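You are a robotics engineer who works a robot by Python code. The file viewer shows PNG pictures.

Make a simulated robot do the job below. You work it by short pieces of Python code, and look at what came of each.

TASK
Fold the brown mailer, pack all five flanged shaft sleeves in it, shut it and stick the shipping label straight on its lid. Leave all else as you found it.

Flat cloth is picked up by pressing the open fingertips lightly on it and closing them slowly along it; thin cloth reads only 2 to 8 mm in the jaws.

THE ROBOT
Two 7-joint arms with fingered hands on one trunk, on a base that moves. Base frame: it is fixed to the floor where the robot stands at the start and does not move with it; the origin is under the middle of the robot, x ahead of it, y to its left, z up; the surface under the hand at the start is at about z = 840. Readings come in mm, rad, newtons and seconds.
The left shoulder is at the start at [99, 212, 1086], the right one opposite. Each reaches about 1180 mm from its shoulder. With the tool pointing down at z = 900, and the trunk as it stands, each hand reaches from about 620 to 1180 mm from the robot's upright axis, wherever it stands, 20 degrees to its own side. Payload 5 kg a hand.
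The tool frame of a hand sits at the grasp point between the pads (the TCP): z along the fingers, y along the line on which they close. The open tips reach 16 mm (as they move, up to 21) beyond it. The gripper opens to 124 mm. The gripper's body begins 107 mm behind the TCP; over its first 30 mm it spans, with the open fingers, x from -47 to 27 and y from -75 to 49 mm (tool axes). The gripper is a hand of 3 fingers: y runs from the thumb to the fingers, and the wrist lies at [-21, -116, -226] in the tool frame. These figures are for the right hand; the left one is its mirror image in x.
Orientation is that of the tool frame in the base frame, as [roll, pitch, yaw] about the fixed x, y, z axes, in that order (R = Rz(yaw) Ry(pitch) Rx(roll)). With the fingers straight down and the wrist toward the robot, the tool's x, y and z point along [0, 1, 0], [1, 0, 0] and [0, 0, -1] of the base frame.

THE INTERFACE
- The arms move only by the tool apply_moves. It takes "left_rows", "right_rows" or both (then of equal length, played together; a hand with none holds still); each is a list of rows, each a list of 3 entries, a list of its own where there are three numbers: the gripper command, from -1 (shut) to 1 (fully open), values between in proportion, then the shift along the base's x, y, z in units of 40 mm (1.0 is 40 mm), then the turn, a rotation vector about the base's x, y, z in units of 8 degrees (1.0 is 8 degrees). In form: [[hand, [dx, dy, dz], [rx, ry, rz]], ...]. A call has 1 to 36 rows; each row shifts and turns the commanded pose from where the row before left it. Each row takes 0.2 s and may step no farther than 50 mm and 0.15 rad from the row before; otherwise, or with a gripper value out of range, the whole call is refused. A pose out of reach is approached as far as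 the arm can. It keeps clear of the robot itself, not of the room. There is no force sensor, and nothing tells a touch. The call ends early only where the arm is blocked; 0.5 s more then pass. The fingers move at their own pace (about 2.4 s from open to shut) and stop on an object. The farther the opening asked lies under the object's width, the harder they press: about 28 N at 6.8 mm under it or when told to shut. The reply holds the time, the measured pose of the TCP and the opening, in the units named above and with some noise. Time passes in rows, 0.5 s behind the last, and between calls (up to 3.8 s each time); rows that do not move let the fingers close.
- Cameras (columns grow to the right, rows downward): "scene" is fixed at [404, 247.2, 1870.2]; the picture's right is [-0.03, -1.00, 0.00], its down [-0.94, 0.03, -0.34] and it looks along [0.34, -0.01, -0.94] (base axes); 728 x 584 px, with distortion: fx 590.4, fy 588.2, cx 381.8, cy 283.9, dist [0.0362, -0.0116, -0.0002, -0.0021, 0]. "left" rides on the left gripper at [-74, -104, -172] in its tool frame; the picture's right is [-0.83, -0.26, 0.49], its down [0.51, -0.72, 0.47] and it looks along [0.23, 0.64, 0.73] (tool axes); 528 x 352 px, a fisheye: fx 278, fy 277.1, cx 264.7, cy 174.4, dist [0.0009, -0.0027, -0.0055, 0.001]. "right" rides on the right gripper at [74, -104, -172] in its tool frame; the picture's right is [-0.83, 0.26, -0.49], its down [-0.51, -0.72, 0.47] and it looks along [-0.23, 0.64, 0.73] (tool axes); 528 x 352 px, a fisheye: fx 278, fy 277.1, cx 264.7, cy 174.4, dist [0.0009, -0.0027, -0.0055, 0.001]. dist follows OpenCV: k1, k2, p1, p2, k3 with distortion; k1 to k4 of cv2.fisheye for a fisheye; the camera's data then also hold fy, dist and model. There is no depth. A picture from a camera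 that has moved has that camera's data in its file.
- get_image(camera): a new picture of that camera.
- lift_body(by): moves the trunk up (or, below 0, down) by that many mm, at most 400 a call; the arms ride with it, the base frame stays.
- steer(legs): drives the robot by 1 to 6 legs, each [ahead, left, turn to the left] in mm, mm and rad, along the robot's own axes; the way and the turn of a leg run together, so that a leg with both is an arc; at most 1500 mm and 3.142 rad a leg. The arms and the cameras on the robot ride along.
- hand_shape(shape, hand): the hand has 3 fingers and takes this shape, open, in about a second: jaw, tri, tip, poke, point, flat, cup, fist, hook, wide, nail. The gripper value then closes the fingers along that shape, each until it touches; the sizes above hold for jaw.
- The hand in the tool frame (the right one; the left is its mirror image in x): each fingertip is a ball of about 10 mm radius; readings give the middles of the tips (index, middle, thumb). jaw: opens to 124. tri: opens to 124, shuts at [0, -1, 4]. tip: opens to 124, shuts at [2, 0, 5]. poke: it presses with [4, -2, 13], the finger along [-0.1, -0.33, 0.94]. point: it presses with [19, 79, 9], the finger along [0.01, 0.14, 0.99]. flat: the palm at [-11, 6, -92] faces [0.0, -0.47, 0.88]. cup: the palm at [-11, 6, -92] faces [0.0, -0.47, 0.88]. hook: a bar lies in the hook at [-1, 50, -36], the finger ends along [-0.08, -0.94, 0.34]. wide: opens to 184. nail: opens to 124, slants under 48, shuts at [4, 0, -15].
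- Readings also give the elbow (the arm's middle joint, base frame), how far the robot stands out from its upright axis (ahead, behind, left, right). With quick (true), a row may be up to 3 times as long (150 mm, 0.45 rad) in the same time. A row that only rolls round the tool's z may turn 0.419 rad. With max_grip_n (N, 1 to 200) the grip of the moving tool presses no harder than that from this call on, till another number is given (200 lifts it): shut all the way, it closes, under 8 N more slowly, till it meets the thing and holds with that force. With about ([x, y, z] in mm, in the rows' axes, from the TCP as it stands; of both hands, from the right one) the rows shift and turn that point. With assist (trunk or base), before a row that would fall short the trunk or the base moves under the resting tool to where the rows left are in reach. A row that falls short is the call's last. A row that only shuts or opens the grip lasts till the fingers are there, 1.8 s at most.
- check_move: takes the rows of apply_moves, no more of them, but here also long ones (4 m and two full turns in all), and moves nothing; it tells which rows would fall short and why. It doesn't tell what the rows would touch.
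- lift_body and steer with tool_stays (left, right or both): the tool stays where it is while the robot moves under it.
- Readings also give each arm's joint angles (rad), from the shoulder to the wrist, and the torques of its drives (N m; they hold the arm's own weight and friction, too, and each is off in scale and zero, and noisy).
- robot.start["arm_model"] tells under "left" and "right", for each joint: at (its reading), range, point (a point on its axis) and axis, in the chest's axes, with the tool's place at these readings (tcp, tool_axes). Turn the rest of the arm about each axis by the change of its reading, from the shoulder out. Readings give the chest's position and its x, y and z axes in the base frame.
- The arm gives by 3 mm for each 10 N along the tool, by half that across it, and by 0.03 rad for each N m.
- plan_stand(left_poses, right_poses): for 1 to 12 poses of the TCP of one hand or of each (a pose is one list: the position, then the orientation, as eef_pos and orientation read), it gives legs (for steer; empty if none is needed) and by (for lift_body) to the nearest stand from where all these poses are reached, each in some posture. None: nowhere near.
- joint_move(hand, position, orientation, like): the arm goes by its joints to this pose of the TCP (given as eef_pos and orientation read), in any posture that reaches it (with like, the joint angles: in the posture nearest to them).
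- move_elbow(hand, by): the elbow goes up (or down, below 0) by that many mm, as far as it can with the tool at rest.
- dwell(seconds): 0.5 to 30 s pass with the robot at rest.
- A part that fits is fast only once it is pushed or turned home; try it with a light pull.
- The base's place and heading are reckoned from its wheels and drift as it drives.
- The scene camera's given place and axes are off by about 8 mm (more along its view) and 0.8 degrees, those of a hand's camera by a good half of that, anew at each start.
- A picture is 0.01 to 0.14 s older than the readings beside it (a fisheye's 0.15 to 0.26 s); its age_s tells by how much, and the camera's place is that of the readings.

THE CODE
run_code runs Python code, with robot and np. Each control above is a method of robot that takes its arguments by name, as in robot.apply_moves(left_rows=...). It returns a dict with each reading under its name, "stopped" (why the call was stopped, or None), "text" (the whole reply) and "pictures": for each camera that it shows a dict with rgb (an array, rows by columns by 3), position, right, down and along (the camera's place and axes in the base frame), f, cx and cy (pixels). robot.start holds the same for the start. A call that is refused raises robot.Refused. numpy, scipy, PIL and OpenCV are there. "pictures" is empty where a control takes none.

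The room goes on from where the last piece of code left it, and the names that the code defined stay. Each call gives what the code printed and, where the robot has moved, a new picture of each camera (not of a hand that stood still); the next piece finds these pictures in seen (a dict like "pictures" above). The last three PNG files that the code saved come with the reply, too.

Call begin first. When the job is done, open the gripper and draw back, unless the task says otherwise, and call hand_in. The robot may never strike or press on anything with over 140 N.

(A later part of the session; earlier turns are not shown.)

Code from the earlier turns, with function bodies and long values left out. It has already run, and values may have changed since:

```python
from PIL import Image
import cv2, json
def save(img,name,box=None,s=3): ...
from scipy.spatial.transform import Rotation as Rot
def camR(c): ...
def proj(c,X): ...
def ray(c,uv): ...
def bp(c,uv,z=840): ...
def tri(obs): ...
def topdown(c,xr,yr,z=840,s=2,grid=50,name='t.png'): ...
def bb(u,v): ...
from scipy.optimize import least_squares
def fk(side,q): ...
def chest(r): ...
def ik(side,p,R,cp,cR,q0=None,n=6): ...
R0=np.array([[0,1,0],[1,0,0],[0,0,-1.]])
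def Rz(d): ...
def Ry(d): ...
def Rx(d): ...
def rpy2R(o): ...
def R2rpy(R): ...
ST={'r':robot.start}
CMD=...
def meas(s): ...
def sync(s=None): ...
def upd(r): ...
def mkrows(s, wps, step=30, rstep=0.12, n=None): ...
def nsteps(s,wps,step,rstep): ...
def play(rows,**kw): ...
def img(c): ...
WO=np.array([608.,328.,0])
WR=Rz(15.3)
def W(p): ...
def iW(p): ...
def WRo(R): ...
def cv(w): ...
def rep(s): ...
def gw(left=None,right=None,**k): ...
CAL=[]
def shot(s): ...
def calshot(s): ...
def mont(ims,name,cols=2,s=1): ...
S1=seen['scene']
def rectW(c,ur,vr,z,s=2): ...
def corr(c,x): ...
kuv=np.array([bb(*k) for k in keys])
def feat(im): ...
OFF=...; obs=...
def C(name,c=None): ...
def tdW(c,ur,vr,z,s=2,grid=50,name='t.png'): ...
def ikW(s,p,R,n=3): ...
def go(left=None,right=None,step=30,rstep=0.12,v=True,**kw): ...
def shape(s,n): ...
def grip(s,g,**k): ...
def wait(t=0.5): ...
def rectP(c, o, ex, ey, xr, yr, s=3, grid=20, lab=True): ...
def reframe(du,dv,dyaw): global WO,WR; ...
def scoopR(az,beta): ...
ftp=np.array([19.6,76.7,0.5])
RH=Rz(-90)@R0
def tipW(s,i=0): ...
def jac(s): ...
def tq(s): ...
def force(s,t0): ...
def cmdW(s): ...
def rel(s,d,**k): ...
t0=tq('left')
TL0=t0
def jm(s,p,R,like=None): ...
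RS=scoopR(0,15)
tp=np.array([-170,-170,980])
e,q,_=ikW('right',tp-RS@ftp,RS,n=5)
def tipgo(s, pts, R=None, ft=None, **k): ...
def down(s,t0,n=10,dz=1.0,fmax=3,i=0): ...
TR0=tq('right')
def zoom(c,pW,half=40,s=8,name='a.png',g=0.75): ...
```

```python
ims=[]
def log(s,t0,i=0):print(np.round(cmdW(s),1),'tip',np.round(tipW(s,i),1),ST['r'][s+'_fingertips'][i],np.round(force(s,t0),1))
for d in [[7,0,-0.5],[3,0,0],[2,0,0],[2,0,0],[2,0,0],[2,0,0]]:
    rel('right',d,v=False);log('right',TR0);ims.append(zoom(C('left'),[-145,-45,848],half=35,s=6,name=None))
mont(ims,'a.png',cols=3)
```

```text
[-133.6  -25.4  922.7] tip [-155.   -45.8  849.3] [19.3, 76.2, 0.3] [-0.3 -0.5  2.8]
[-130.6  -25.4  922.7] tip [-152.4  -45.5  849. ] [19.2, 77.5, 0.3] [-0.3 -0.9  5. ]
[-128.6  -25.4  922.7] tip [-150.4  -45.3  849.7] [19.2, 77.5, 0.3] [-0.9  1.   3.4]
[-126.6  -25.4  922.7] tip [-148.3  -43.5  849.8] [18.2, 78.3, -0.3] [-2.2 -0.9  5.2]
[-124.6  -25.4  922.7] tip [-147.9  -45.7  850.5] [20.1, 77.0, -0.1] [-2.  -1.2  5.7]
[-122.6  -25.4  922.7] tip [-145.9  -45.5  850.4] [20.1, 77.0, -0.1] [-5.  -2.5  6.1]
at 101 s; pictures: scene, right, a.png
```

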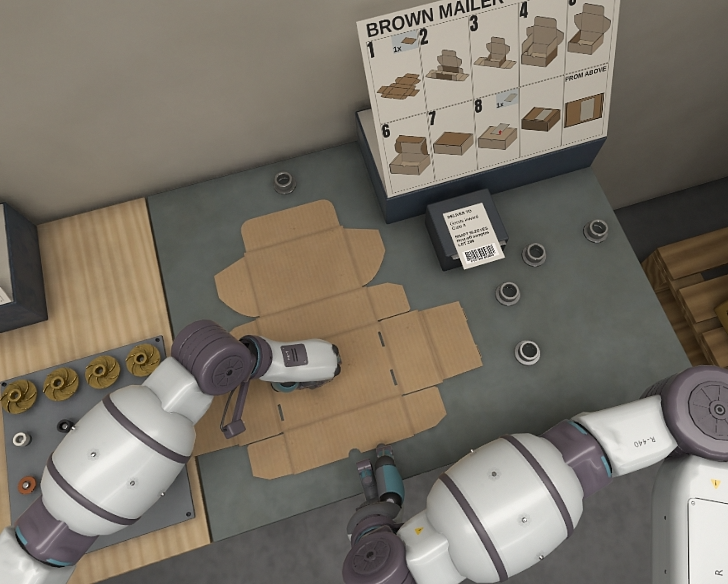

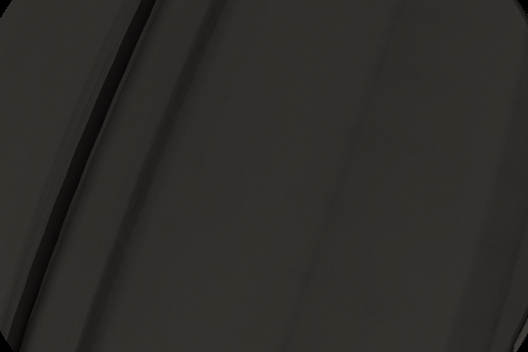

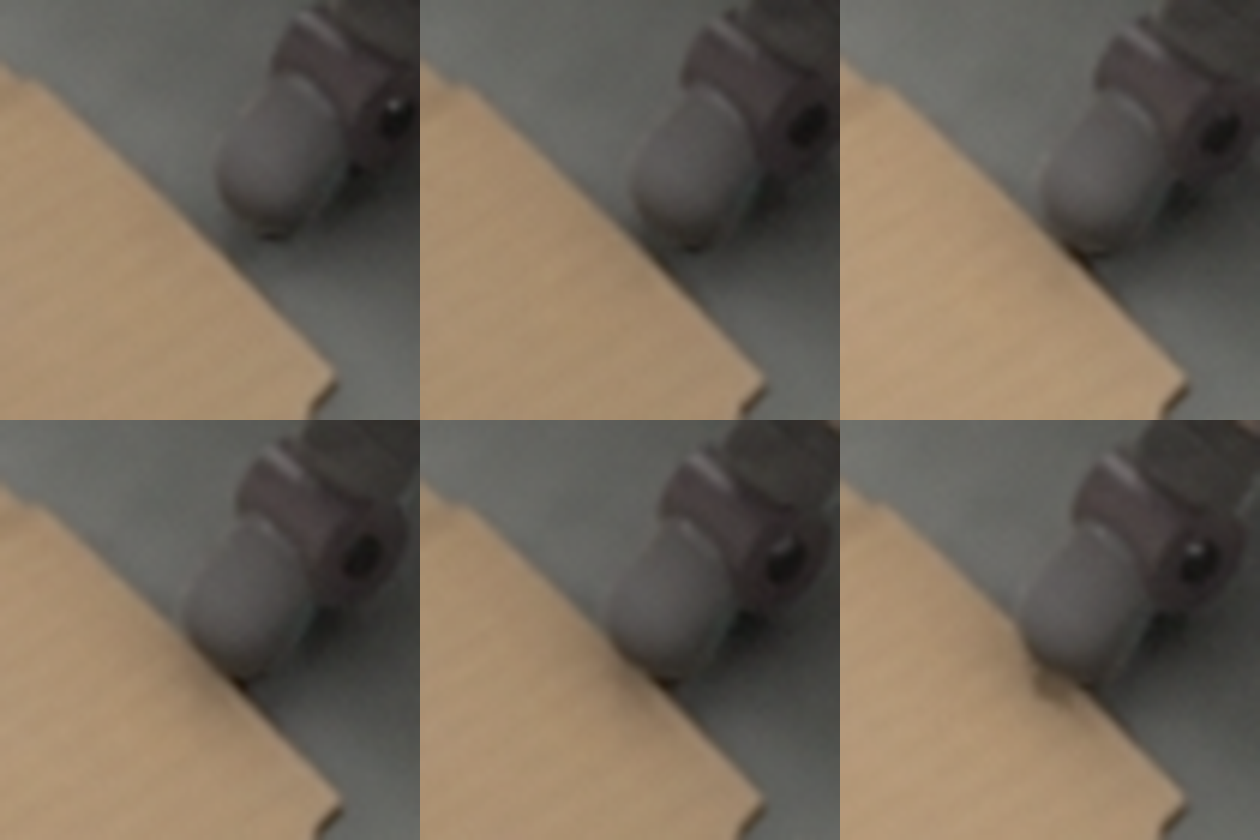

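```python
ims=[]
for d in [[1.5,0,0],[0,0,2],[0,0,2],[0.2,0,3],[0.5,0,4],[1,0,5]]:
    rel('right',d,v=False);log('right',TR0);ims.append(zoom(C('left'),[-140,-45,852],half=52,s=4,name=None))
mont(ims,'a.png',cols=3)
```

```text
[-121.1  -25.4  922.7] tip [-144.3  -46.8  850.2] [19.7, 78.1, 0.3] [-6.6 -0.5  8.1]
[-121.1  -25.4  924.7] tip [-147.2  -45.3  850.1] [19.0, 79.5, -1.3] [-3.8 -0.6  4.4]
[-121.1  -25.4  926.7] tip [-145.8  -44.3  851.3] [18.9, 79.7, -1.4] [-3.6 -1.1  1.5]
[-120.9  -25.4  929.7] tip [-144.8  -45.6  851.4] [19.1, 81.1, -1.0] [-1.5  0.2 -2.7]
[-120.4  -25.4  933.7] tip [-142.4  -43.2  861.5] [17.6, 75.6, -0.9] [ 0.3  0.1 -1.5]
[-119.4  -25.4  938.7] tip [-139.6  -46.7  863.2] [19.3, 78.4, -0.4] [ 1.  -0.2 -1.4]
at 104 s; pictures: scene, right, a.png
```

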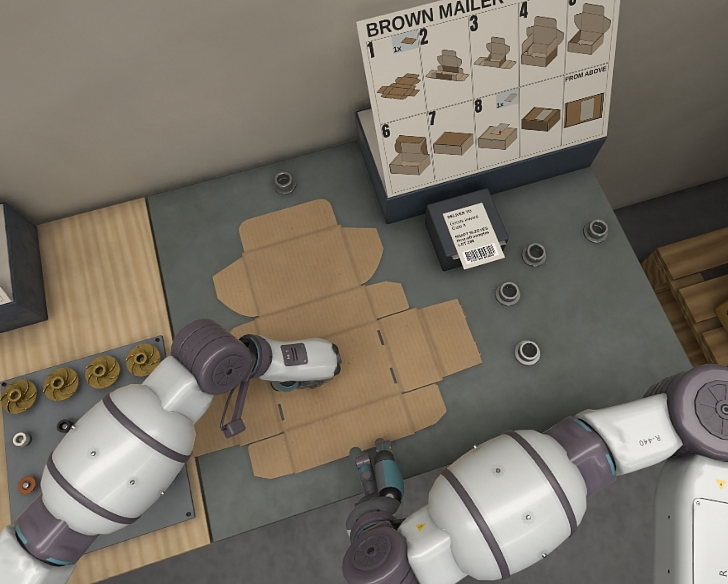

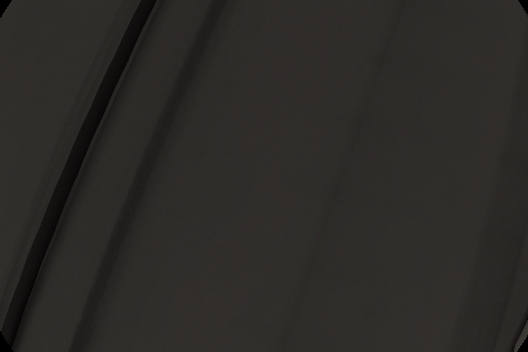

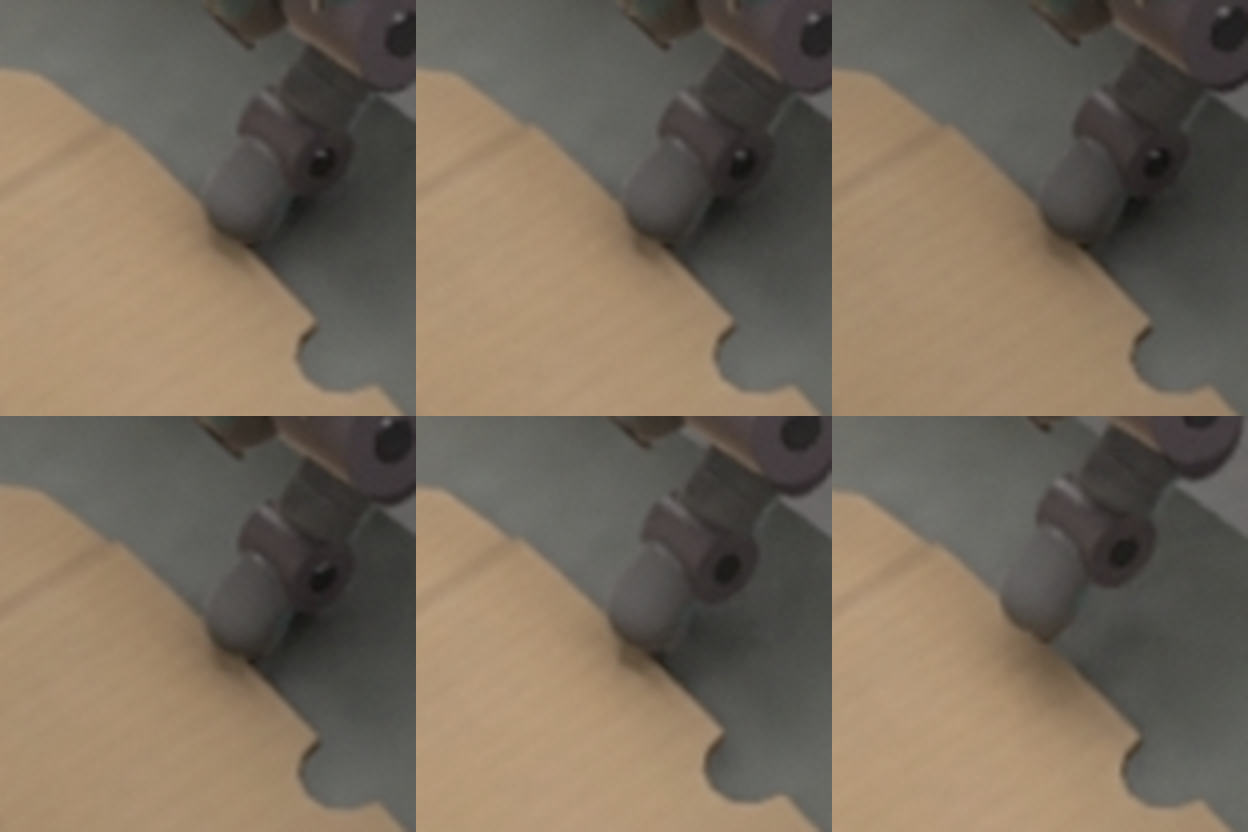

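```python
gw(left=[(cmdW('left')+[0,0,30],None,None),([0,200,1000],None,None)],right=[(cmdW('right')+[-10,0,20],None,None),(cmdW('right')+[0,-120,70],None,None)])
r=upd(robot.steer(legs=[[-120,0,0]]));print(r['stopped'],r['robot x, y, heading']);sync()
gw(left=([40,230,960],Rz(-40)@R0,None))
wait();cL=C('left');cS=C('scene')
a=tdW(cL,(-170,120),(-200,200),843,s=2,name=None);b=tdW(cS,(-170,120),(-200,200),843,s=2,name=None);mont([a,b],'a.png')
```

```text
left pW [  -1.6  200.7 1001.4] err [-1.6  0.7  1.4] rot [0.1 0.4 0.1] open 0.0 q [ 2.22  0.94 -1.34  1.6   2.08 -1.39 -0.84] elb [-328.  564. 1116.]
right pW [-118.4 -146.9 1008.5] err [ 1.  -1.5 -0.2] rot [-0.1 -0.2 -0.3] open 0.0 q [ 2.28  0.87 -1.42  2.46  1.1  -1.64 -1.63] elb [-344. -565. 1131.]
None [-223.7, 105.8, 0.245]
left pW [ 38.8 232.3 960.3] err [-1.2  2.3  0.3] rot [ 0.2 -0.3 -0.1] open 0.0 q [ 2.28  0.85 -1.48  1.42  1.66 -1.08 -0.11] elb [-415.  540. 1117.]
at 112 s; pictures: scene, right, left, a.png
```

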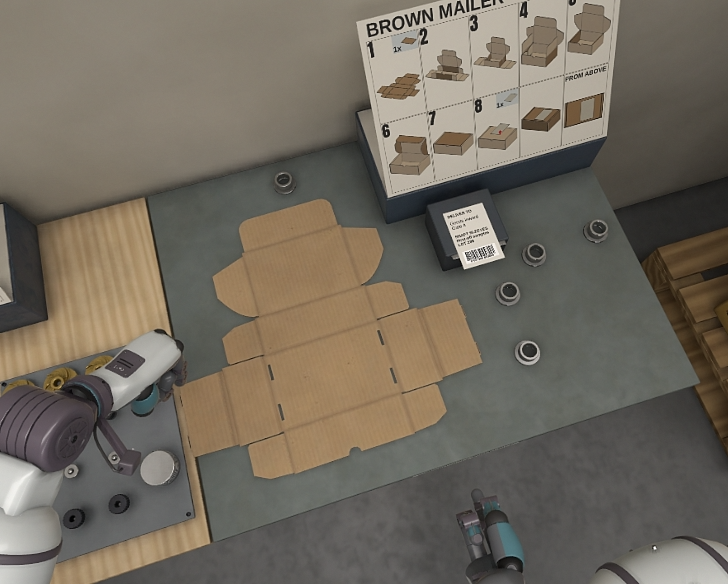

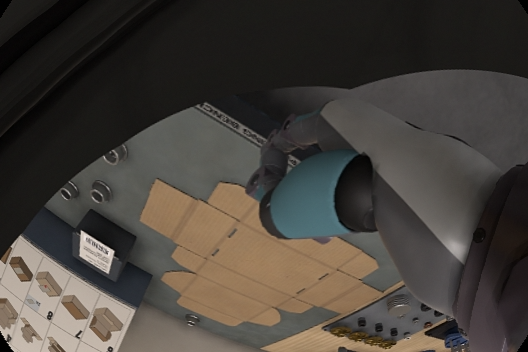

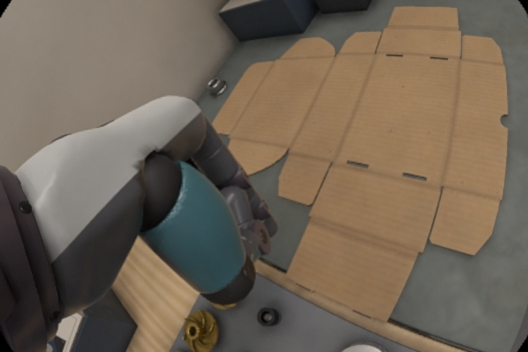

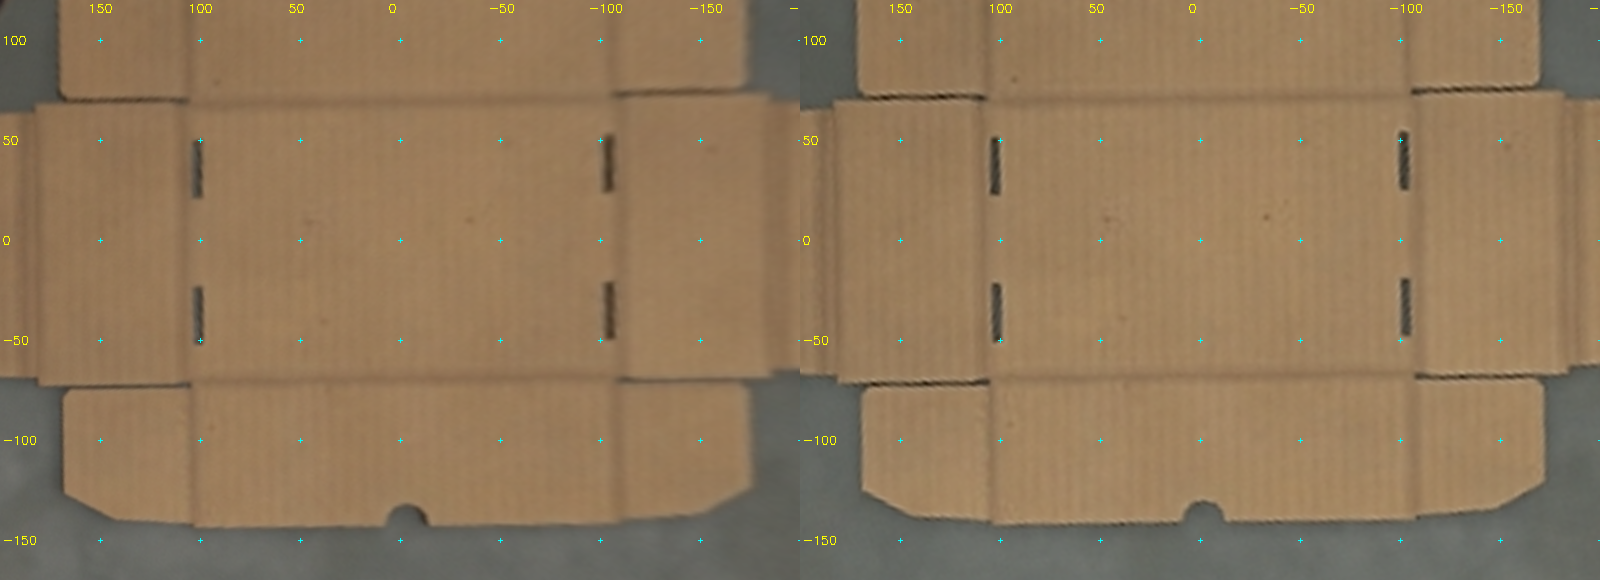

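```python
ZT=840.;ZB=842.5
KP=iW(bp(corr(S1,OFF['scene']),kuv,ZB));n=len(KP)
def f(x):
    o={'scene':x[0:6],'left':x[6:12],'right':x[12:18]};X=WO+np.c_[x[18:].reshape(n,2),np.full(n,ZB)]@WR.T
    r=[(proj(corr(S1,o['scene']),X)-kuv).ravel()*2]
    pr=[proj(corr(c,o[s]),X) for s,c,p,R in CAL]
    r.append(np.array([pr[i][j]-u for j,i,u in obs]).ravel())
    r+= [o['scene']/np.array([12,12,15,.016,.016,.016]),o['left']/np.array([4,4,4,.008,.008,.008]),o['right']/np.array([4,4,4,.008,.008,.008])]
    return np.concatenate(r)
o=least_squares(f,np.r_[OFF['scene'],OFF['left'],OFF['right'],KP[:,:2].ravel()],loss='soft_l1',f_scale=0.7,x_scale='jac')
OFF={'scene':o.x[:6],'left':o.x[6:12],'right':o.x[12:18]};print(np.std(o.fun[2*n:-18]),{k:np.round(v,4).tolist() for k,v in OFF.items()})
SL=np.array([[36.5,102],[-36.5,102],[36.5,-102],[-36.5,-102]])
def slots(c,which=range(4),z=ZB-1,win=14):
    out={}
    for i in which:
        u,v=SL[i];im,_=rectW(c,(u-14-win,u+14+win),(v-win,v+win),z,s=3);g=im[...,0].astype(np.float32)
        T=np.ones((36*3,12*3),np.float32);T[4*3:32*3,4*3:8*3]=0;T=cv2.GaussianBlur(T,(0,0),2)
        res=cv2.matchTemplate(g,T,cv2.TM_CCOEFF_NORMED);_,mx,_,l=cv2.minMaxLoc(res)
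        if mx>0.6:out[i]=np.array([u+14+win-(l[1]+53.5)/3,v+win-(l[0]+17.5)/3])
    return out
def fit2(A,B):
    A=np.array(A);B=np.array(B);a=A-A.mean(0);b=B-B.mean(0)
    th=np.arctan2((a[:,0]*b[:,1]-a[:,1]*b[:,0]).sum(),(a*b).sum());t=B.mean(0)-Rz(np.degrees(th))[:2,:2]@A.mean(0)
    return t[0],t[1],np.degrees(th)
def boxpose(c,**k):
    s=slots(c,**k);print({i:np.round(v,1).tolist() for i,v in s.items()})
    if len(s)>=2:
        r=fit2([SL[i] for i in s],list(s.values()));print('pose',np.round(r,1));return r
pl=boxpose(C('left'));ps=boxpose(C('scene'))
reframe(*pl)
gw(left=[([0,100,950],RH,1),([-5,25,880],RH,1),([-5,25,866],RH,1)],step=20)
TL0=tq('left');down('left',TL0,n=10,dz=2,fmax=22)
RS=scoopR(0,3)
tipgo('right',[[-190,-60,900],[-158,25,870],[-156,25,856]],RS,ftp,step=20)
rel('right',[0,0,-1],v=False);TR0=tq('right');down('right',TR0,n=10,dz=1.5,fmax=7)
```

```text
0.4996339383720084 {'scene': [-6.476, 0.1588, -10.4975, -0.0123, 0.0101, 0.0101], 'left': [0.7281, 3.1025, -3.3848, -0.0062, -0.0064, -0.008], 'right': [4.1298, 0.0297, -10.8504, 0.0048, -0.0009, -0.005]}
{0: [35.7, 102.2], 1: [-37.7, 101.5], 2: [38.3, -104.2], 3: [-35.3, -104.5]}
pose [ 0.2 -1.2  0.7]
{0: [36.7, 103.2], 1: [-36.7, 102.2], 2: [39.3, -101.8], 3: [-34.0, -102.8]}
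pose [1.3 0.2 0.7]
left pW [ -5.9  25.4 865.4] err [-0.9  0.4 -0.6] rot [-0.  -0.2 -0.1] open 0.0 q [ 2.1   0.53 -1.39  1.26  1.93 -1.23 -0.87] elb [-330.  419. 1052.]
864.0 [ -4.8  25.1 864.5] [-10.1  24.1 860.4] [-5.3, 1.0, 4.1] [ 1.  -0.5 -1. ]
862.0 [ -4.   25.8 860.8] [ -9.3  24.8 856.7] [-5.3, 1.0, 4.1] [ 2.1 -1.3 -0.7]
860.0 [ -5.3  24.1 858.7] [-10.6  23.1 854.6] [-5.3, 1.0, 4.1] [ 2.4 -0.3 -0.7]
858.0 [ -5.4  24.  858.2] [-10.7  23.  854.1] [-5.3, 1.0, 4.1] [ 1.  -0.1  3.1]
856.0 [ -4.7  26.6 857.6] [-10.   25.6 853.5] [-5.3, 1.0, 4.1] [ 0.3 -1.7  5.9]
854.0 [ -6.   25.  857.9] [-10.1  23.5 853.5] [-4.1, 1.5, 4.4] [ 3.  -2.5  8.5]
852.0 [ -5.9  25.  857.9] [-10.   23.5 853.5] [-4.1, 1.5, 4.4] [ 0.8 -2.1 11.2]
850.0 [ -5.9  25.  857.5] [-10.6  25.4 853.3] [-4.7, -0.4, 4.2] [ 3.5 -1.7 13.7]
848.0 [ -5.2  24.8 858.2] [-10.1  25.1 855.6] [-4.9, -0.3, 2.6] [ 2.8 -2.2 14.7]
846.0 [ -5.3  24.3 858.6] [-10.1  24.1 855.4] [-4.8, 0.1, 3.2] [ 2.3 -0.2 18.1]
right pW [-154.1   45.6  929.3] err [-1.6  1.  -3.3] rot [-0.   0.3  0.3] open 0.0 q [ 2.15  0.41 -1.61  2.17  0.65 -1.66 -1.46] elb [-345. -375. 1069.]
930.1 [-153.6   45.4  928.9] [-158.2   26.   850.7] [19.3, 78.4, -0.4] [-0.1 -0.4 -0.2]
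928.6 [-152.1   45.1  927.2] [-156.9   25.7  849. ] [19.3, 78.4, -0.4] [-0.2  1.   0.2]
927.1 [-151.9   44.9  926.1] [-155.2   26.   849.2] [18.8, 77.0, 1.0] [-1.3 -0.5  0.1]
925.6 [-152.5   44.7  924.7] [-155.9   25.3  849.7] [19.3, 75.1, 0.8] [-3.5 -1.9  3.7]
924.1 [-153.    44.6  924.3] [-156.3   25.9  849.1] [18.6, 75.3, 1.0] [-1.5 -0.7  4. ]
922.6 [-153.1   44.5  924.1] [-156.3   25.6  848.9] [18.6, 75.3, 1.0] [-1.   0.8  5.4]
921.1 [-153.8   43.5  923.9] [-157.1   24.7  848.7] [18.6, 75.3, 1.0] [-2.5 -0.5  9.7]
at 130 s; pictures: scene, right, left
```

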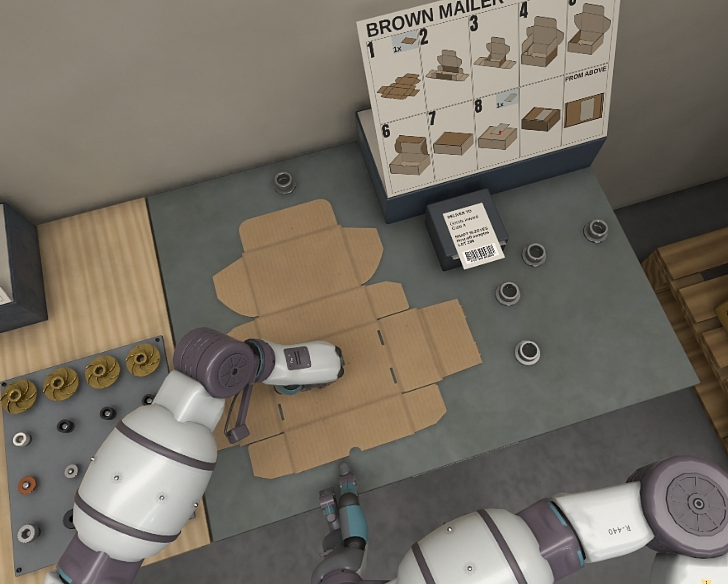

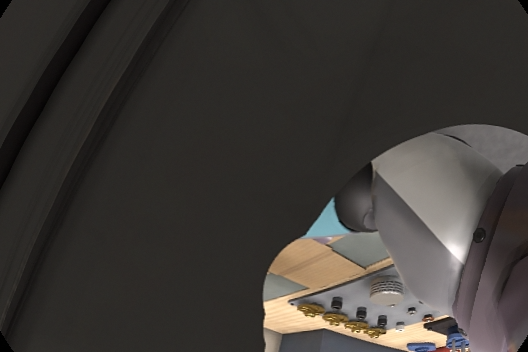

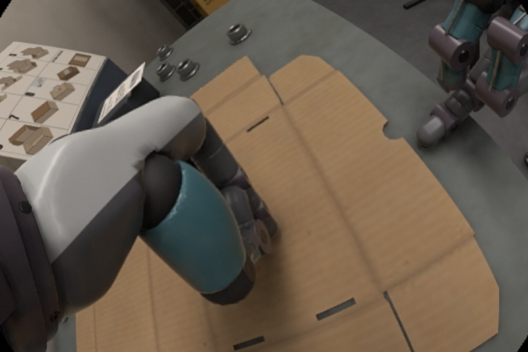

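```python
ims=[]
for d in [[4,0,0],[3,0,0],[2,0,0],[2,0,0],[2,0,0],[2,0,0],[0,0,4],[0,0,3],[0,0,3],[0.3,0,3]]:
    rel('right',d,v=False);log('right',TR0);ims.append(zoom(C('left'),[-140,22,850],half=40,s=4,name=None))
mont(ims,'a.png',cols=5)
```

```text
[-148.5   44.6  921.1] tip [-154.5   27.3  849.2] [18.6, 75.8, 0.9] [-6.8 -2.2 12.2]
[-145.5   44.6  921.1] tip [-151.3   26.   848.2] [19.4, 77.4, -0.1] [-7.5 -1.6 14.3]
[-143.5   44.6  921.1] tip [-149.3   26.   848. ] [19.4, 77.4, -0.1] [-7.  -0.3 14.7]
[-141.5   44.6  921.1] tip [-149.4   25.2  848.1] [19.4, 77.4, -0.1] [-6.6 -0.  16.1]
[-139.5   44.6  921.1] tip [-146.5   26.8  850.4] [18.7, 76.8, 0.8] [-11.8  -2.2  17.2]
[-137.5   44.6  921.1] tip [-147.4   25.3  849.4] [19.5, 78.8, -0.5] [-13.   -2.1  17.9]
[-137.5   44.6  925.1] tip [-146.9   26.6  850.9] [19.0, 80.1, -1.3] [-7.2  1.1 13.5]
[-137.5   44.6  928.1] tip [-147.3   25.3  849.7] [19.4, 81.5, -3.1] [-8.2 -1.8  9.6]
[-137.5   44.6  931.1] tip [-146.8   25.8  850.2] [19.2, 82.9, -1.4] [-7.3  1.3  5.7]
[-137.2   44.6  934.1] tip [-148.1   27.5  850.1] [18.3, 82.9, -3.3] [-6.4 -0.6  0.8]
at 136 s; pictures: scene, right, a.png
```

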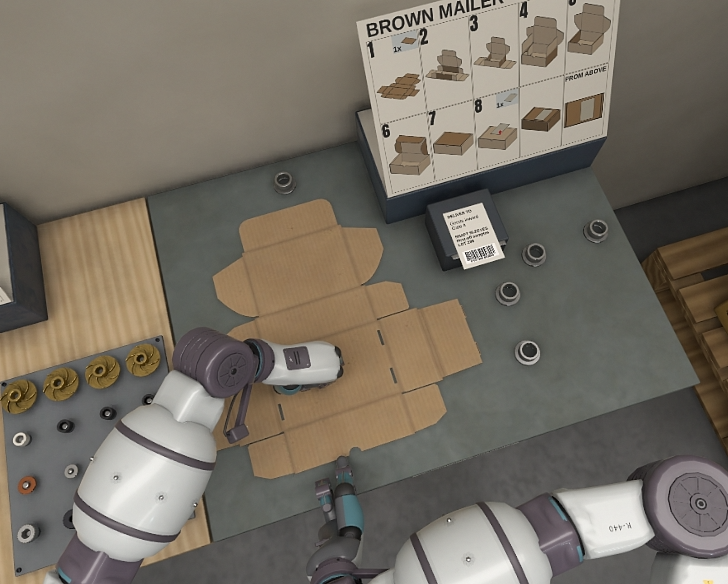

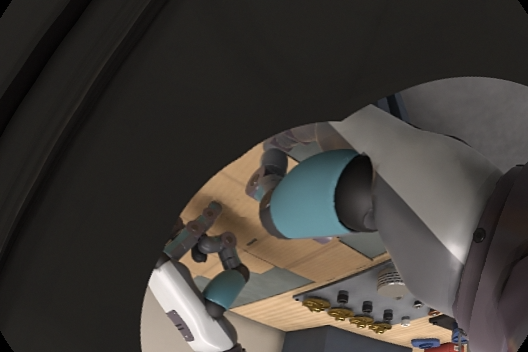

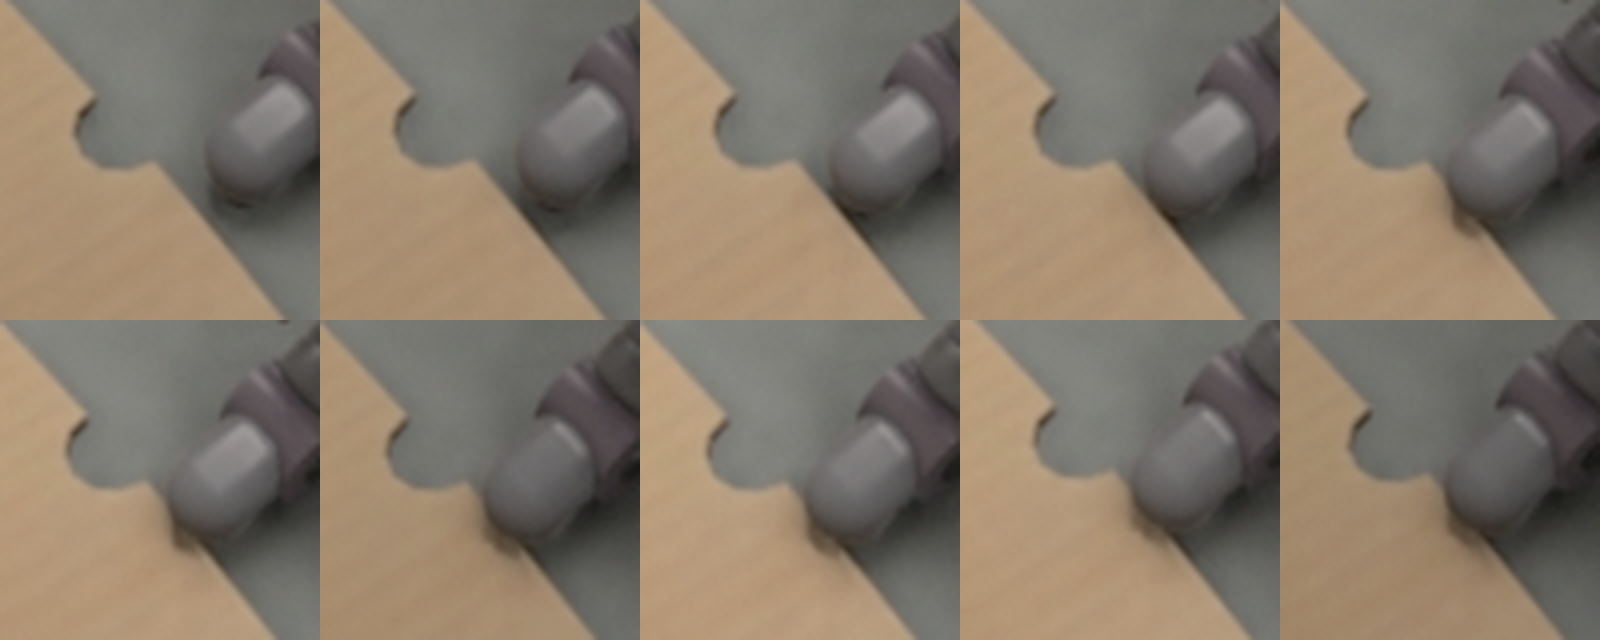

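```python
ims=[]
for d in [[0,0,2],[0,0,2],[0,0,2],[0.2,0,3],[0.4,0,3]]:
    rel('right',d,v=False);log('right',TR0);ims.append(zoom(C('left'),[-140,22,850],half=40,s=4,name=None))
mont(ims,'a.png',cols=5)
```

```text
[-137.2   44.6  936.1] tip [-144.5   26.6  852.7] [19.4, 81.3, -0.4] [-8.  -0.2 -3.4]
[-137.2   44.6  938.1] tip [-147.6   25.2  859. ] [19.0, 77.5, -0.7] [-10.6  -2.3  -1.8]
[-137.2   44.6  940.1] tip [-145.5   25.3  859.2] [19.9, 77.0, -0.3] [-11.2  -1.8  -3.5]
[-137.    44.6  943.1] tip [-143.9   25.9  864.4] [18.8, 75.9, 0.1] [-10.5  -2.2  -1. ]
[-136.6   44.6  946.1] tip [-138.3   26.3  873.1] [18.2, 74.0, 1.4] [-2.4 -0.  -0.3]
at 139 s; pictures: scene, right, a.png
```

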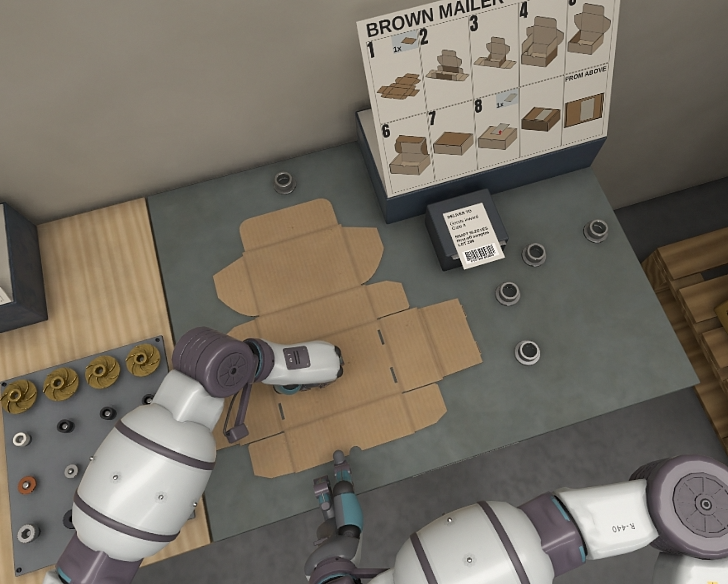

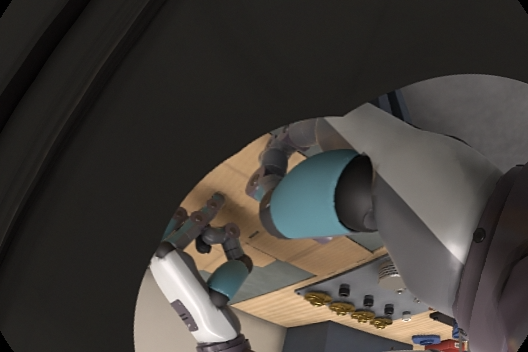

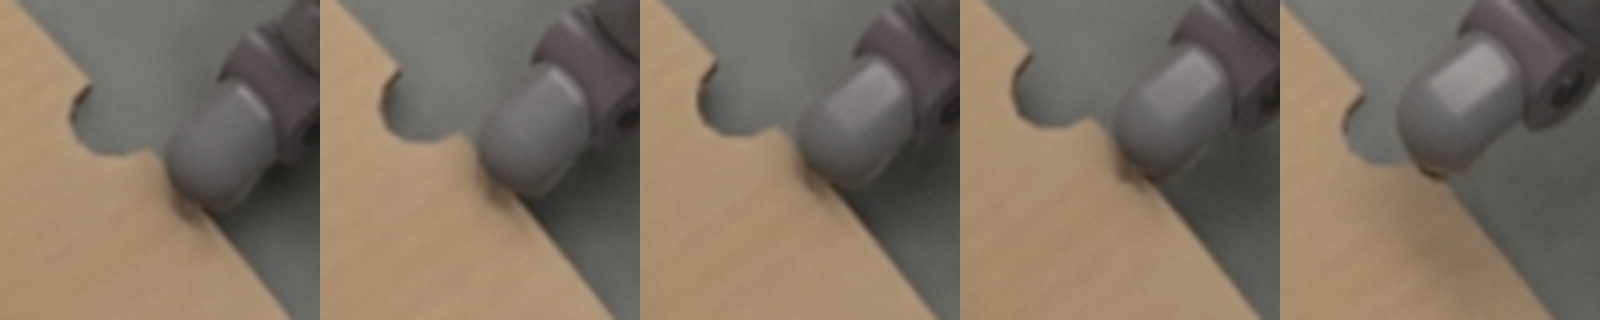

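```python
gw(right=[(cmdW('right')+[-20,0,20],None,None),(cmdW('right')+[-40,-200,70],None,None)],left=[(cmdW('left')+[0,0,70],None,None)])
shape('left','jaw');wait(1.5);print(ST['r']['left_fingertips'])
grip('left',0.7);wait(1);print(ST['r']['left_fingertips'])
pl=boxpose(C('left'));ps=boxpose(C('scene'))
for az in [0,20,40]:
    R=scoopR(az,8);print(az,ikW('right',np.array([-305,-40,825])-R@ftp,R,n=3))
gw(left=[([15,0,890],RH,None),([15,0,864],RH,None)],step=15)
rel('left',[0,0,-1],v=False);TL0=tq('left');down('left',TL0,n=10,dz=2,fmax=9)
print([np.round(tipW('left',i),1) for i in range(3)])
```

```text
left pW [ -7.4  25.3 916.5] err [-2.4  0.3  0.5] rot [ 0.  -0.3 -0. ] open 0.0 q [ 2.16  0.53 -1.39  1.26  1.96 -1.27 -0.85] elb [-326.  417. 1081.]
right pW [-176.6 -155.9 1015.7] err [-0.  -0.5 -0.4] rot [ 0.1 -0.1  0.1] open 119.2 q [ 2.24  0.92 -1.48  2.41  0.82 -1.52 -1.7 ] elb [-485. -570. 1108.]
[[-7.9, 68.0, 4.1], [15.0, 71.9, 5.4], [-0.1, -72.1, 2.5]]
[[-7.7, 61.9, 4.9], [16.2, 63.2, 5.8], [-0.1, -64.2, 4.4]]
{0: [38.3, 103.8], 1: [-34.3, 103.8], 3: [-34.0, -102.2]}
pose [2.3 1.2 0.2]
{1: [-34.3, 103.2], 2: [39.0, -102.2], 3: [-34.3, -102.2]}
pose [ 2.3  0.3 -0. ]
0 (np.float64(19.5), array([ 2.01,  0.47, -1.52,  2.46,  0.71, -1.96, -1.35]), array([[-359., -399., 1009.],
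       [-484.,   24., 1052.]]))
20 (np.float64(50.7), array([ 1.73,  0.56, -1.16,  2.46,  0.77, -1.83, -1.92]), array([[-414., -441.,  912.],
       [-449.,  -31., 1076.]]))
40 (np.float64(48.0), array([ 1.69,  0.88, -1.08,  2.46,  1.08, -1.28, -2.46]), array([[-507., -558.,  945.],
       [-415., -143., 1068.]]))
left pW [1.22e+01 8.00e-01 8.62e+02] err [-2.8  0.8 -2. ] rot [-0.  -0.3 -0. ] open 106.0 q [ 2.12  0.46 -1.41  1.17  1.94 -1.22 -0.9 ] elb [-315.  387. 1055.]
861.0 [ 12.6   1.3 859. ] [  4.9 -60.6 854.1] [-7.7, 61.9, 4.9] [ 0.6 -0.5 -0.4]
859.0 [ 14.1   1.1 858.2] [  6.3 -60.8 853.4] [-7.7, 61.9, 4.9] [-0.4 -0.9  2.5]
857.0 [ 13.8   0.9 858. ] [  6.2 -61.1 853.5] [-7.7, 61.9, 4.9] [ 2.  -2.3  4.6]
855.0 [ 13.9   1.  857.6] [  6.1 -61.  853.5] [-7.7, 61.9, 4.9] [ 0.9 -2.3  7.4]
853.0 [1.380e+01 6.000e-01 8.575e+02] [  6.1 -61.4 853.5] [-7.7, 61.9, 4.9] [ 1.5 -1.8 12. ]
[array([  6.1, -61.4, 853.5]), array([ 29.5, -62.6, 853.9]), array([ 13.9,  65. , 853.1])]
at 153 s; pictures: scene, right, left
```

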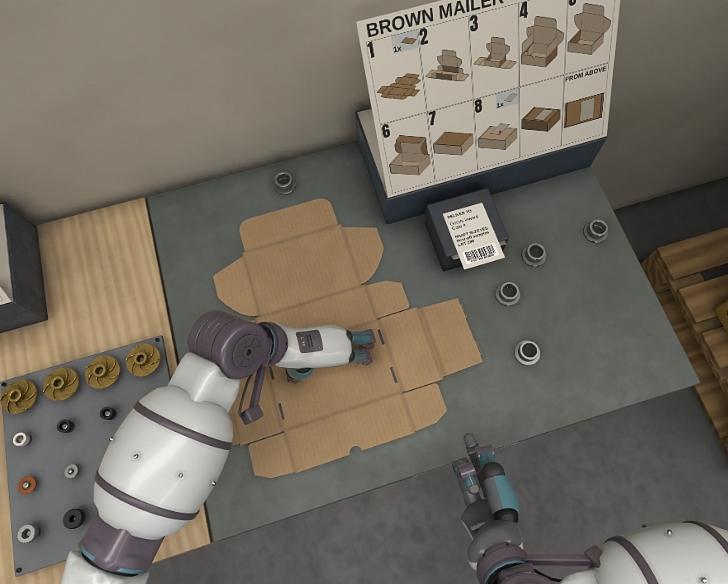

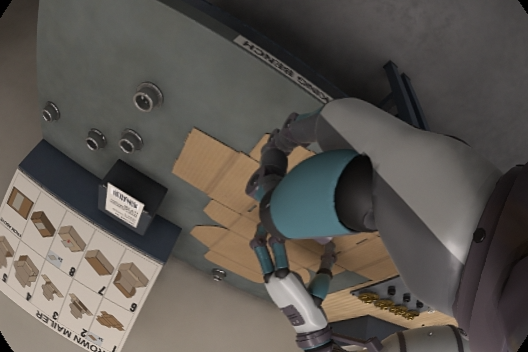

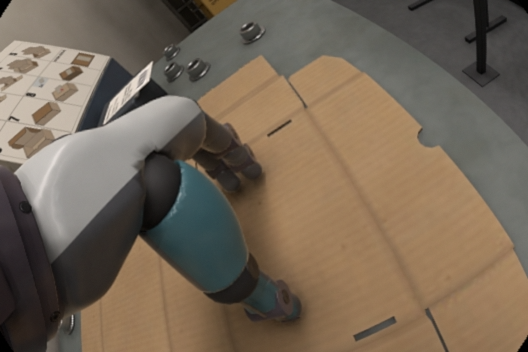

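```python
rel('left',[-25,-14,0],step=5);print(np.round(force('left',TL0),1));ps=boxpose(C('scene'),win=40)
```

```text
left pW [ -8.7 -12.  857.2] err [1.3 2.  4.2] rot [-0.9 -0.9  0.3] open 103.9 q [ 2.1   0.49 -1.41  1.27  1.92 -1.17 -0.84] elb [-323.  400. 1052.]
[ 3.1  2.3 13.3]
{1: [-34.3, 103.2], 2: [39.3, -102.2], 3: [-34.3, -102.2]}
pose [2.4 0.3 0. ]
at 155 s; pictures: scene, left
```

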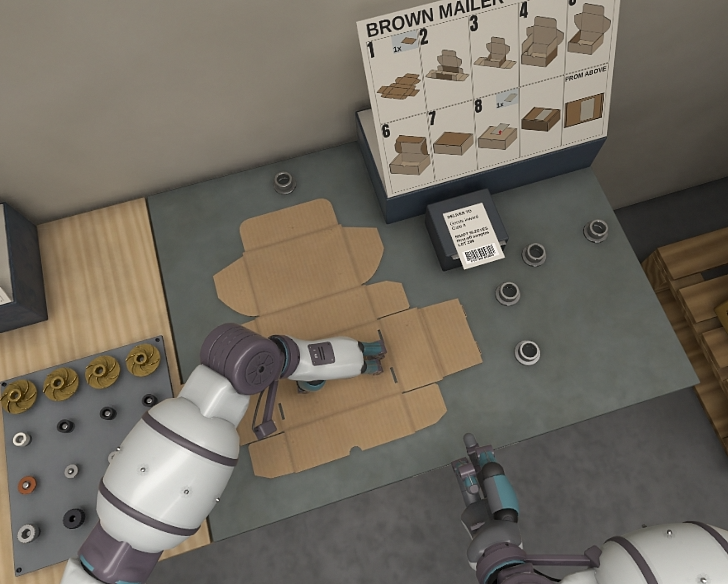

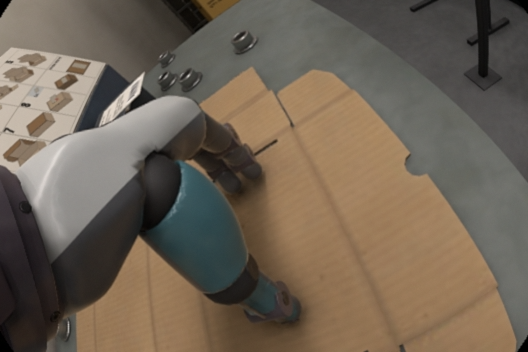

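```python
rel('left',[10,12,40]);shape('left','wide');wait(1.5);print(ST['r']['left_fingertips'],ST['r']['left_opening'])
ft=np.array(ST['r']['left_fingertips']);zc=843+10+ft[:,2].max()
gw(left=[([10,0,zc+20],RH,None),([10,0,zc+6],RH,None)],step=15)
rel('left',[0,0,-1],v=False);TL0=tq('left');down('left',TL0,n=10,dz=2,fmax=8)
print([np.round(tipW('left',i),1) for i in range(3)])
rel('left',[-20,-10,0],step=5);print(np.round(force('left',TL0),1));ps=boxpose(C('scene'),win=30)
```

```text
left pW [-1.400e+00  4.000e-01  8.911e+02] err [-1.4  2.4 -1.9] rot [-0.1 -0.3 -0.1] open 106.9 q [ 2.14  0.48 -1.41  1.23  1.95 -1.23 -0.85] elb [-319.  398. 1069.]
[[-9.6, 101.3, -19.4], [16.4, 102.6, -17.2], [-0.3, -103.6, -20.2]] 182.9
left pW [ 1.110e+01 -5.000e-01  8.406e+02] err [ 1.1 -0.5 -1.2] rot [-0.1 -0.3 -0.1] open 182.9 q [ 2.09  0.47 -1.42  1.18  1.93 -1.2  -0.91] elb [-318.  386. 1046.]
838.8 [9.700e+00 8.000e-01 8.369e+02] [-2.000e-01 -1.005e+02  8.564e+02] [-9.6, 101.3, -19.4] [-0.7  0.3  0.7]
836.8 [  9.8   1.5 836.3] [ 1.000e-01 -9.980e+01  8.558e+02] [-9.6, 101.3, -19.4] [-0.5  2.   1.6]
834.8 [  8.3   1.  835.4] [  -1.3 -100.3  855. ] [-9.6, 101.3, -19.4] [1.8 0.5 2.5]
832.8 [9.800e+00 1.000e-01 8.348e+02] [ 1.000e-01 -1.010e+02  8.549e+02] [-9.6, 101.3, -19.4] [1.8 2.  4.9]
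830.8 [ 8.400e+00 -1.000e-01  8.333e+02] [  -1.3 -101.2  853.5] [-9.6, 101.3, -19.4] [1.2 1.1 8.8]
[array([  -1.3, -101.2,  853.5]), array([  22.7, -101.7,  853.2]), array([  8.5, 104.2, 852.4])]
left pW [ -8.7 -10.3 832.8] err [ 1.3 -0.3  2. ] rot [-0.4 -0.3  0.1] open 183.6 q [ 2.07  0.49 -1.41  1.26  1.9  -1.16 -0.86] elb [-322.  399. 1036.]
[1.9 3.4 8.3]
{1: [-47.0, 95.2], 3: [-48.7, -109.8]}
pose [-11.3  -7.6  -0.5]
at 164 s; pictures: scene, left
```

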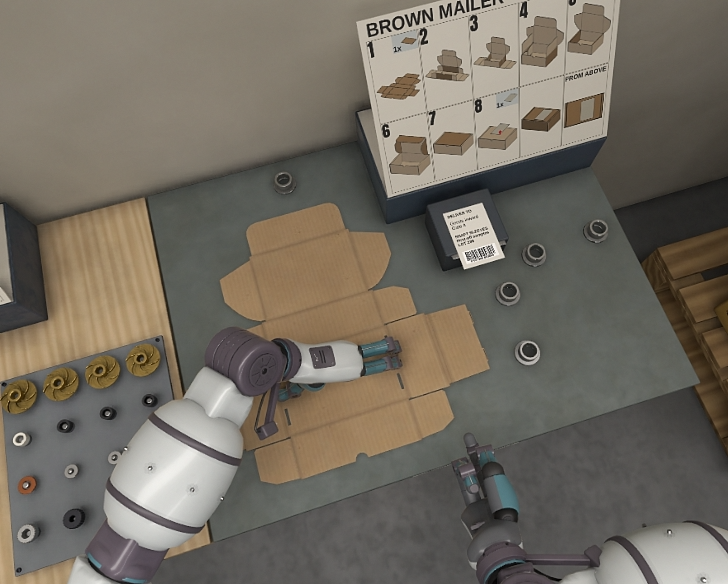

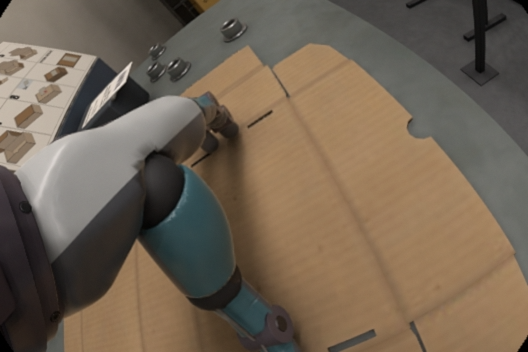

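```python
TO,TRm=WO.copy(),WR.copy()
rel('left',[-95,-3,0],step=8);print(np.round(force('left',TL0),1))
reframe(-104,-10,0);ps=boxpose(C('scene'),win=20);pl=boxpose(C('left'),win=20)
_=tdW(C('scene'),(-170,130),(-300,300),843,s=2,name='a.png')
```

```text
left pW [-103.4  -12.4  833.8] err [1.6 0.6 3. ] rot [-0.4 -0.5  0.3] open 183.3 q [ 2.06  0.63 -1.44  1.6   1.83 -1.07 -0.65] elb [-349.  457. 1039.]
[ 3.3  2.1 12.3]
{3: [-34.0, -98.2]}
{3: [-33.0, -96.2]}
at 167 s; pictures: scene, left, a.png
```

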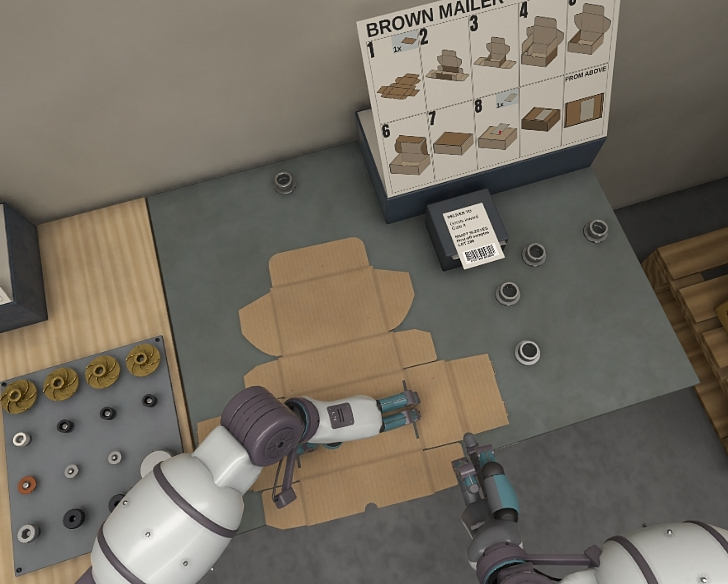

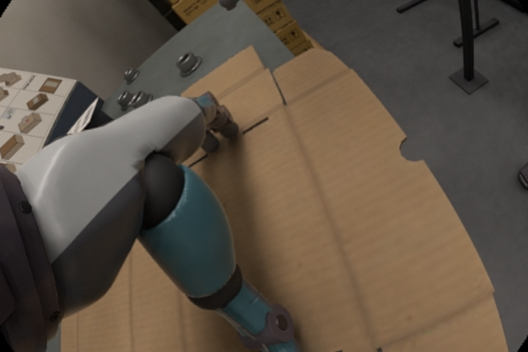

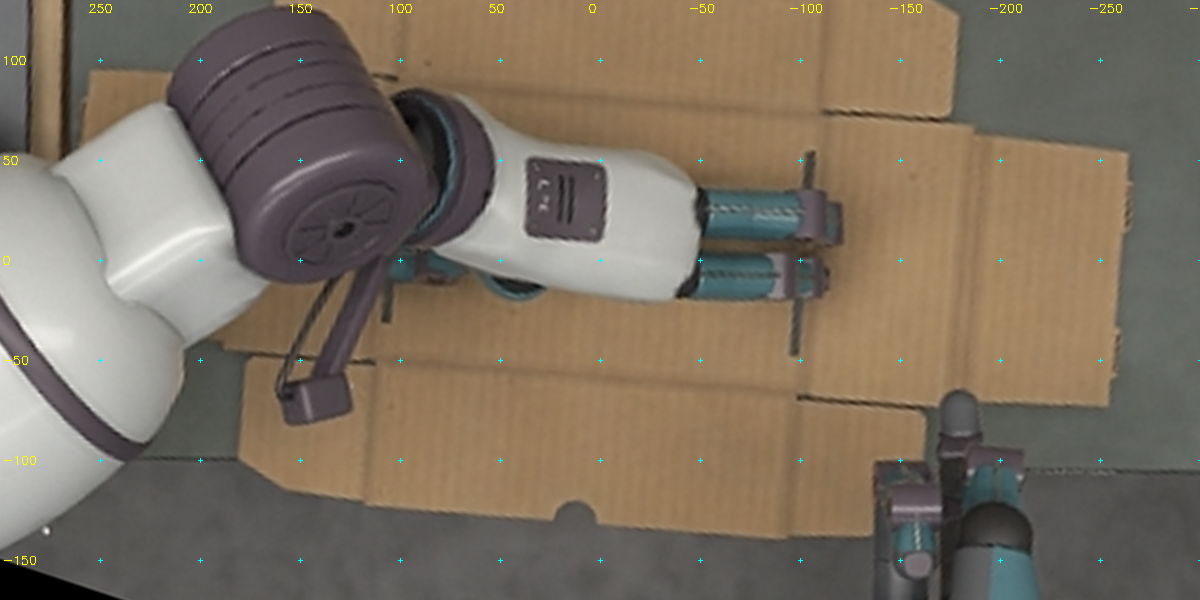

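```python
reframe(11.5,1,-5.0);ps=boxpose(C('scene'),win=8)
ZB=843.
def toT(p):return (W(p)-TO)@TRm
def fromT(p):return iW(TO+TRm@np.array(p,float))
print('table edge at',fromT([-206,-50,840]))
rel('left',[0,0,-4]);print(np.round(force('left',TL0),1))
RS=scoopR(0,8)
print(ikW('right',np.array([-170,-45,825])-RS@ftp,RS))
tipgo('right',[[-175,-60,890],[-172,-45,824],[-134,-45,824]],RS,ftp,step=15)
TR0=tq('right');log('right',TR0)
```

```text
{3: [-36.7, -102.8]}
table edge at [-109.49471278  -50.73615942  840.        ]
left pW [-11.2  -2.  833.5] err [0.9 3.1 6.7] rot [-0.6 -0.6  0.4] open 183.3 q [ 2.07  0.63 -1.46  1.6   1.84 -1.06 -0.65] elb [-301.  445. 1043.]
[ 0.2  2.3 18.3]
(np.float64(0.0), array([ 2.26,  0.48, -1.75,  2.42,  0.77, -1.75, -1.18]), array([[-229., -420., 1112.],
       [-367.,   -4., 1047.]]))
right pW [-121.7  -26.5  897.5] err [ 2.1 -1.1 -2.5] rot [0.1 0.  0.3] open 119.2 q [ 2.25  0.51 -1.74  2.35  0.76 -1.68 -1.26] elb [-231. -437. 1107.]
[-123.8  -25.4  900. ] tip [-131.7  -45.2  821. ] [18.8, 77.1, 0.7] [-0. -0. -0.]
at 172 s; pictures: scene, right
```

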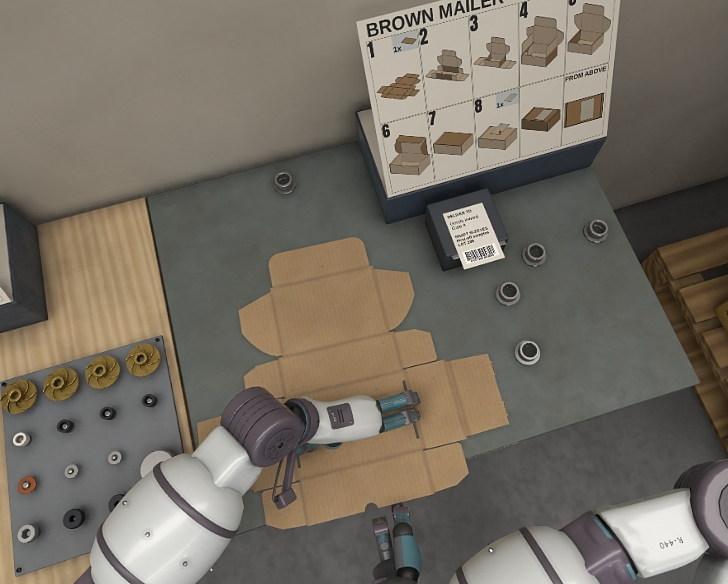

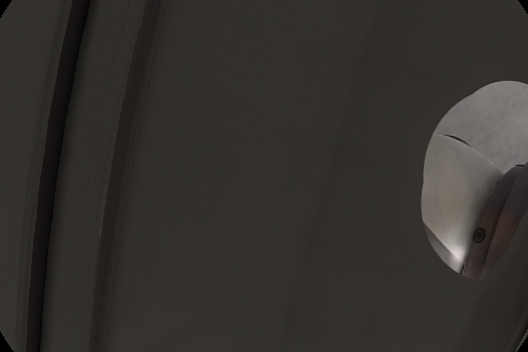

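```python
def arcpt(h,d,th,rho,off=12):
    # h: hinge point, d: inward horizontal unit, flap lies along -d at th=0
    t=np.radians(th);d=np.array(d,float);k=np.array([0,0,1.])
    return np.array(h,float)+rho*(-d*np.cos(t)+k*np.sin(t))+off*(-d*np.sin(t)-k*np.cos(t))
H=[-70,-45,842];ims=[]
tipgo('right',[[-127,-45,824]],RS,ftp,v=False)
for ths in [[0,7,15],[22,30],[38,45],[52,60],[68,75],[82,90]]:
    tipgo('right',[arcpt(H,[1,0,0],t,56) for t in ths],RS,ftp,v=False);print(ths[-1],end=' ');log('right',TR0);ims.append(shot('left')['rgb'])
mont(ims,'a.png',cols=3,s=0.8)
```

```text
15 [-117.   -25.4  920.9] tip [-129.9  -41.5  841.2] [19.0, 80.1, -1.0] [-2.1  0.5 -2.5]
30 [-114.3  -25.4  935.6] tip [-124.7  -43.5  853. ] [19.0, 80.1, -1.0] [-3.5  0.1 -4. ]
45 [-107.9  -25.4  949.1] tip [-119.9  -42.4  867.9] [18.7, 79.3, -0.7] [-3.5 -2.2 -5.4]
60 [-98.2 -25.4 960.5] tip [-108.5  -42.7  880.7] [19.2, 77.6, 0.4] [-4.8 -2.5 -6.5]
75 [-85.9 -25.4 969. ] tip [-94.5 -43.5 889.8] [19.2, 77.6, 0.4] [-8.5 -3.5 -6.1]
90 [-71.8 -25.4 974. ] tip [-83.1 -42.8 894.7] [19.2, 77.6, 0.4] [-7.2 -1.6 -4.7]
at 178 s; pictures: scene, right, a.png
```

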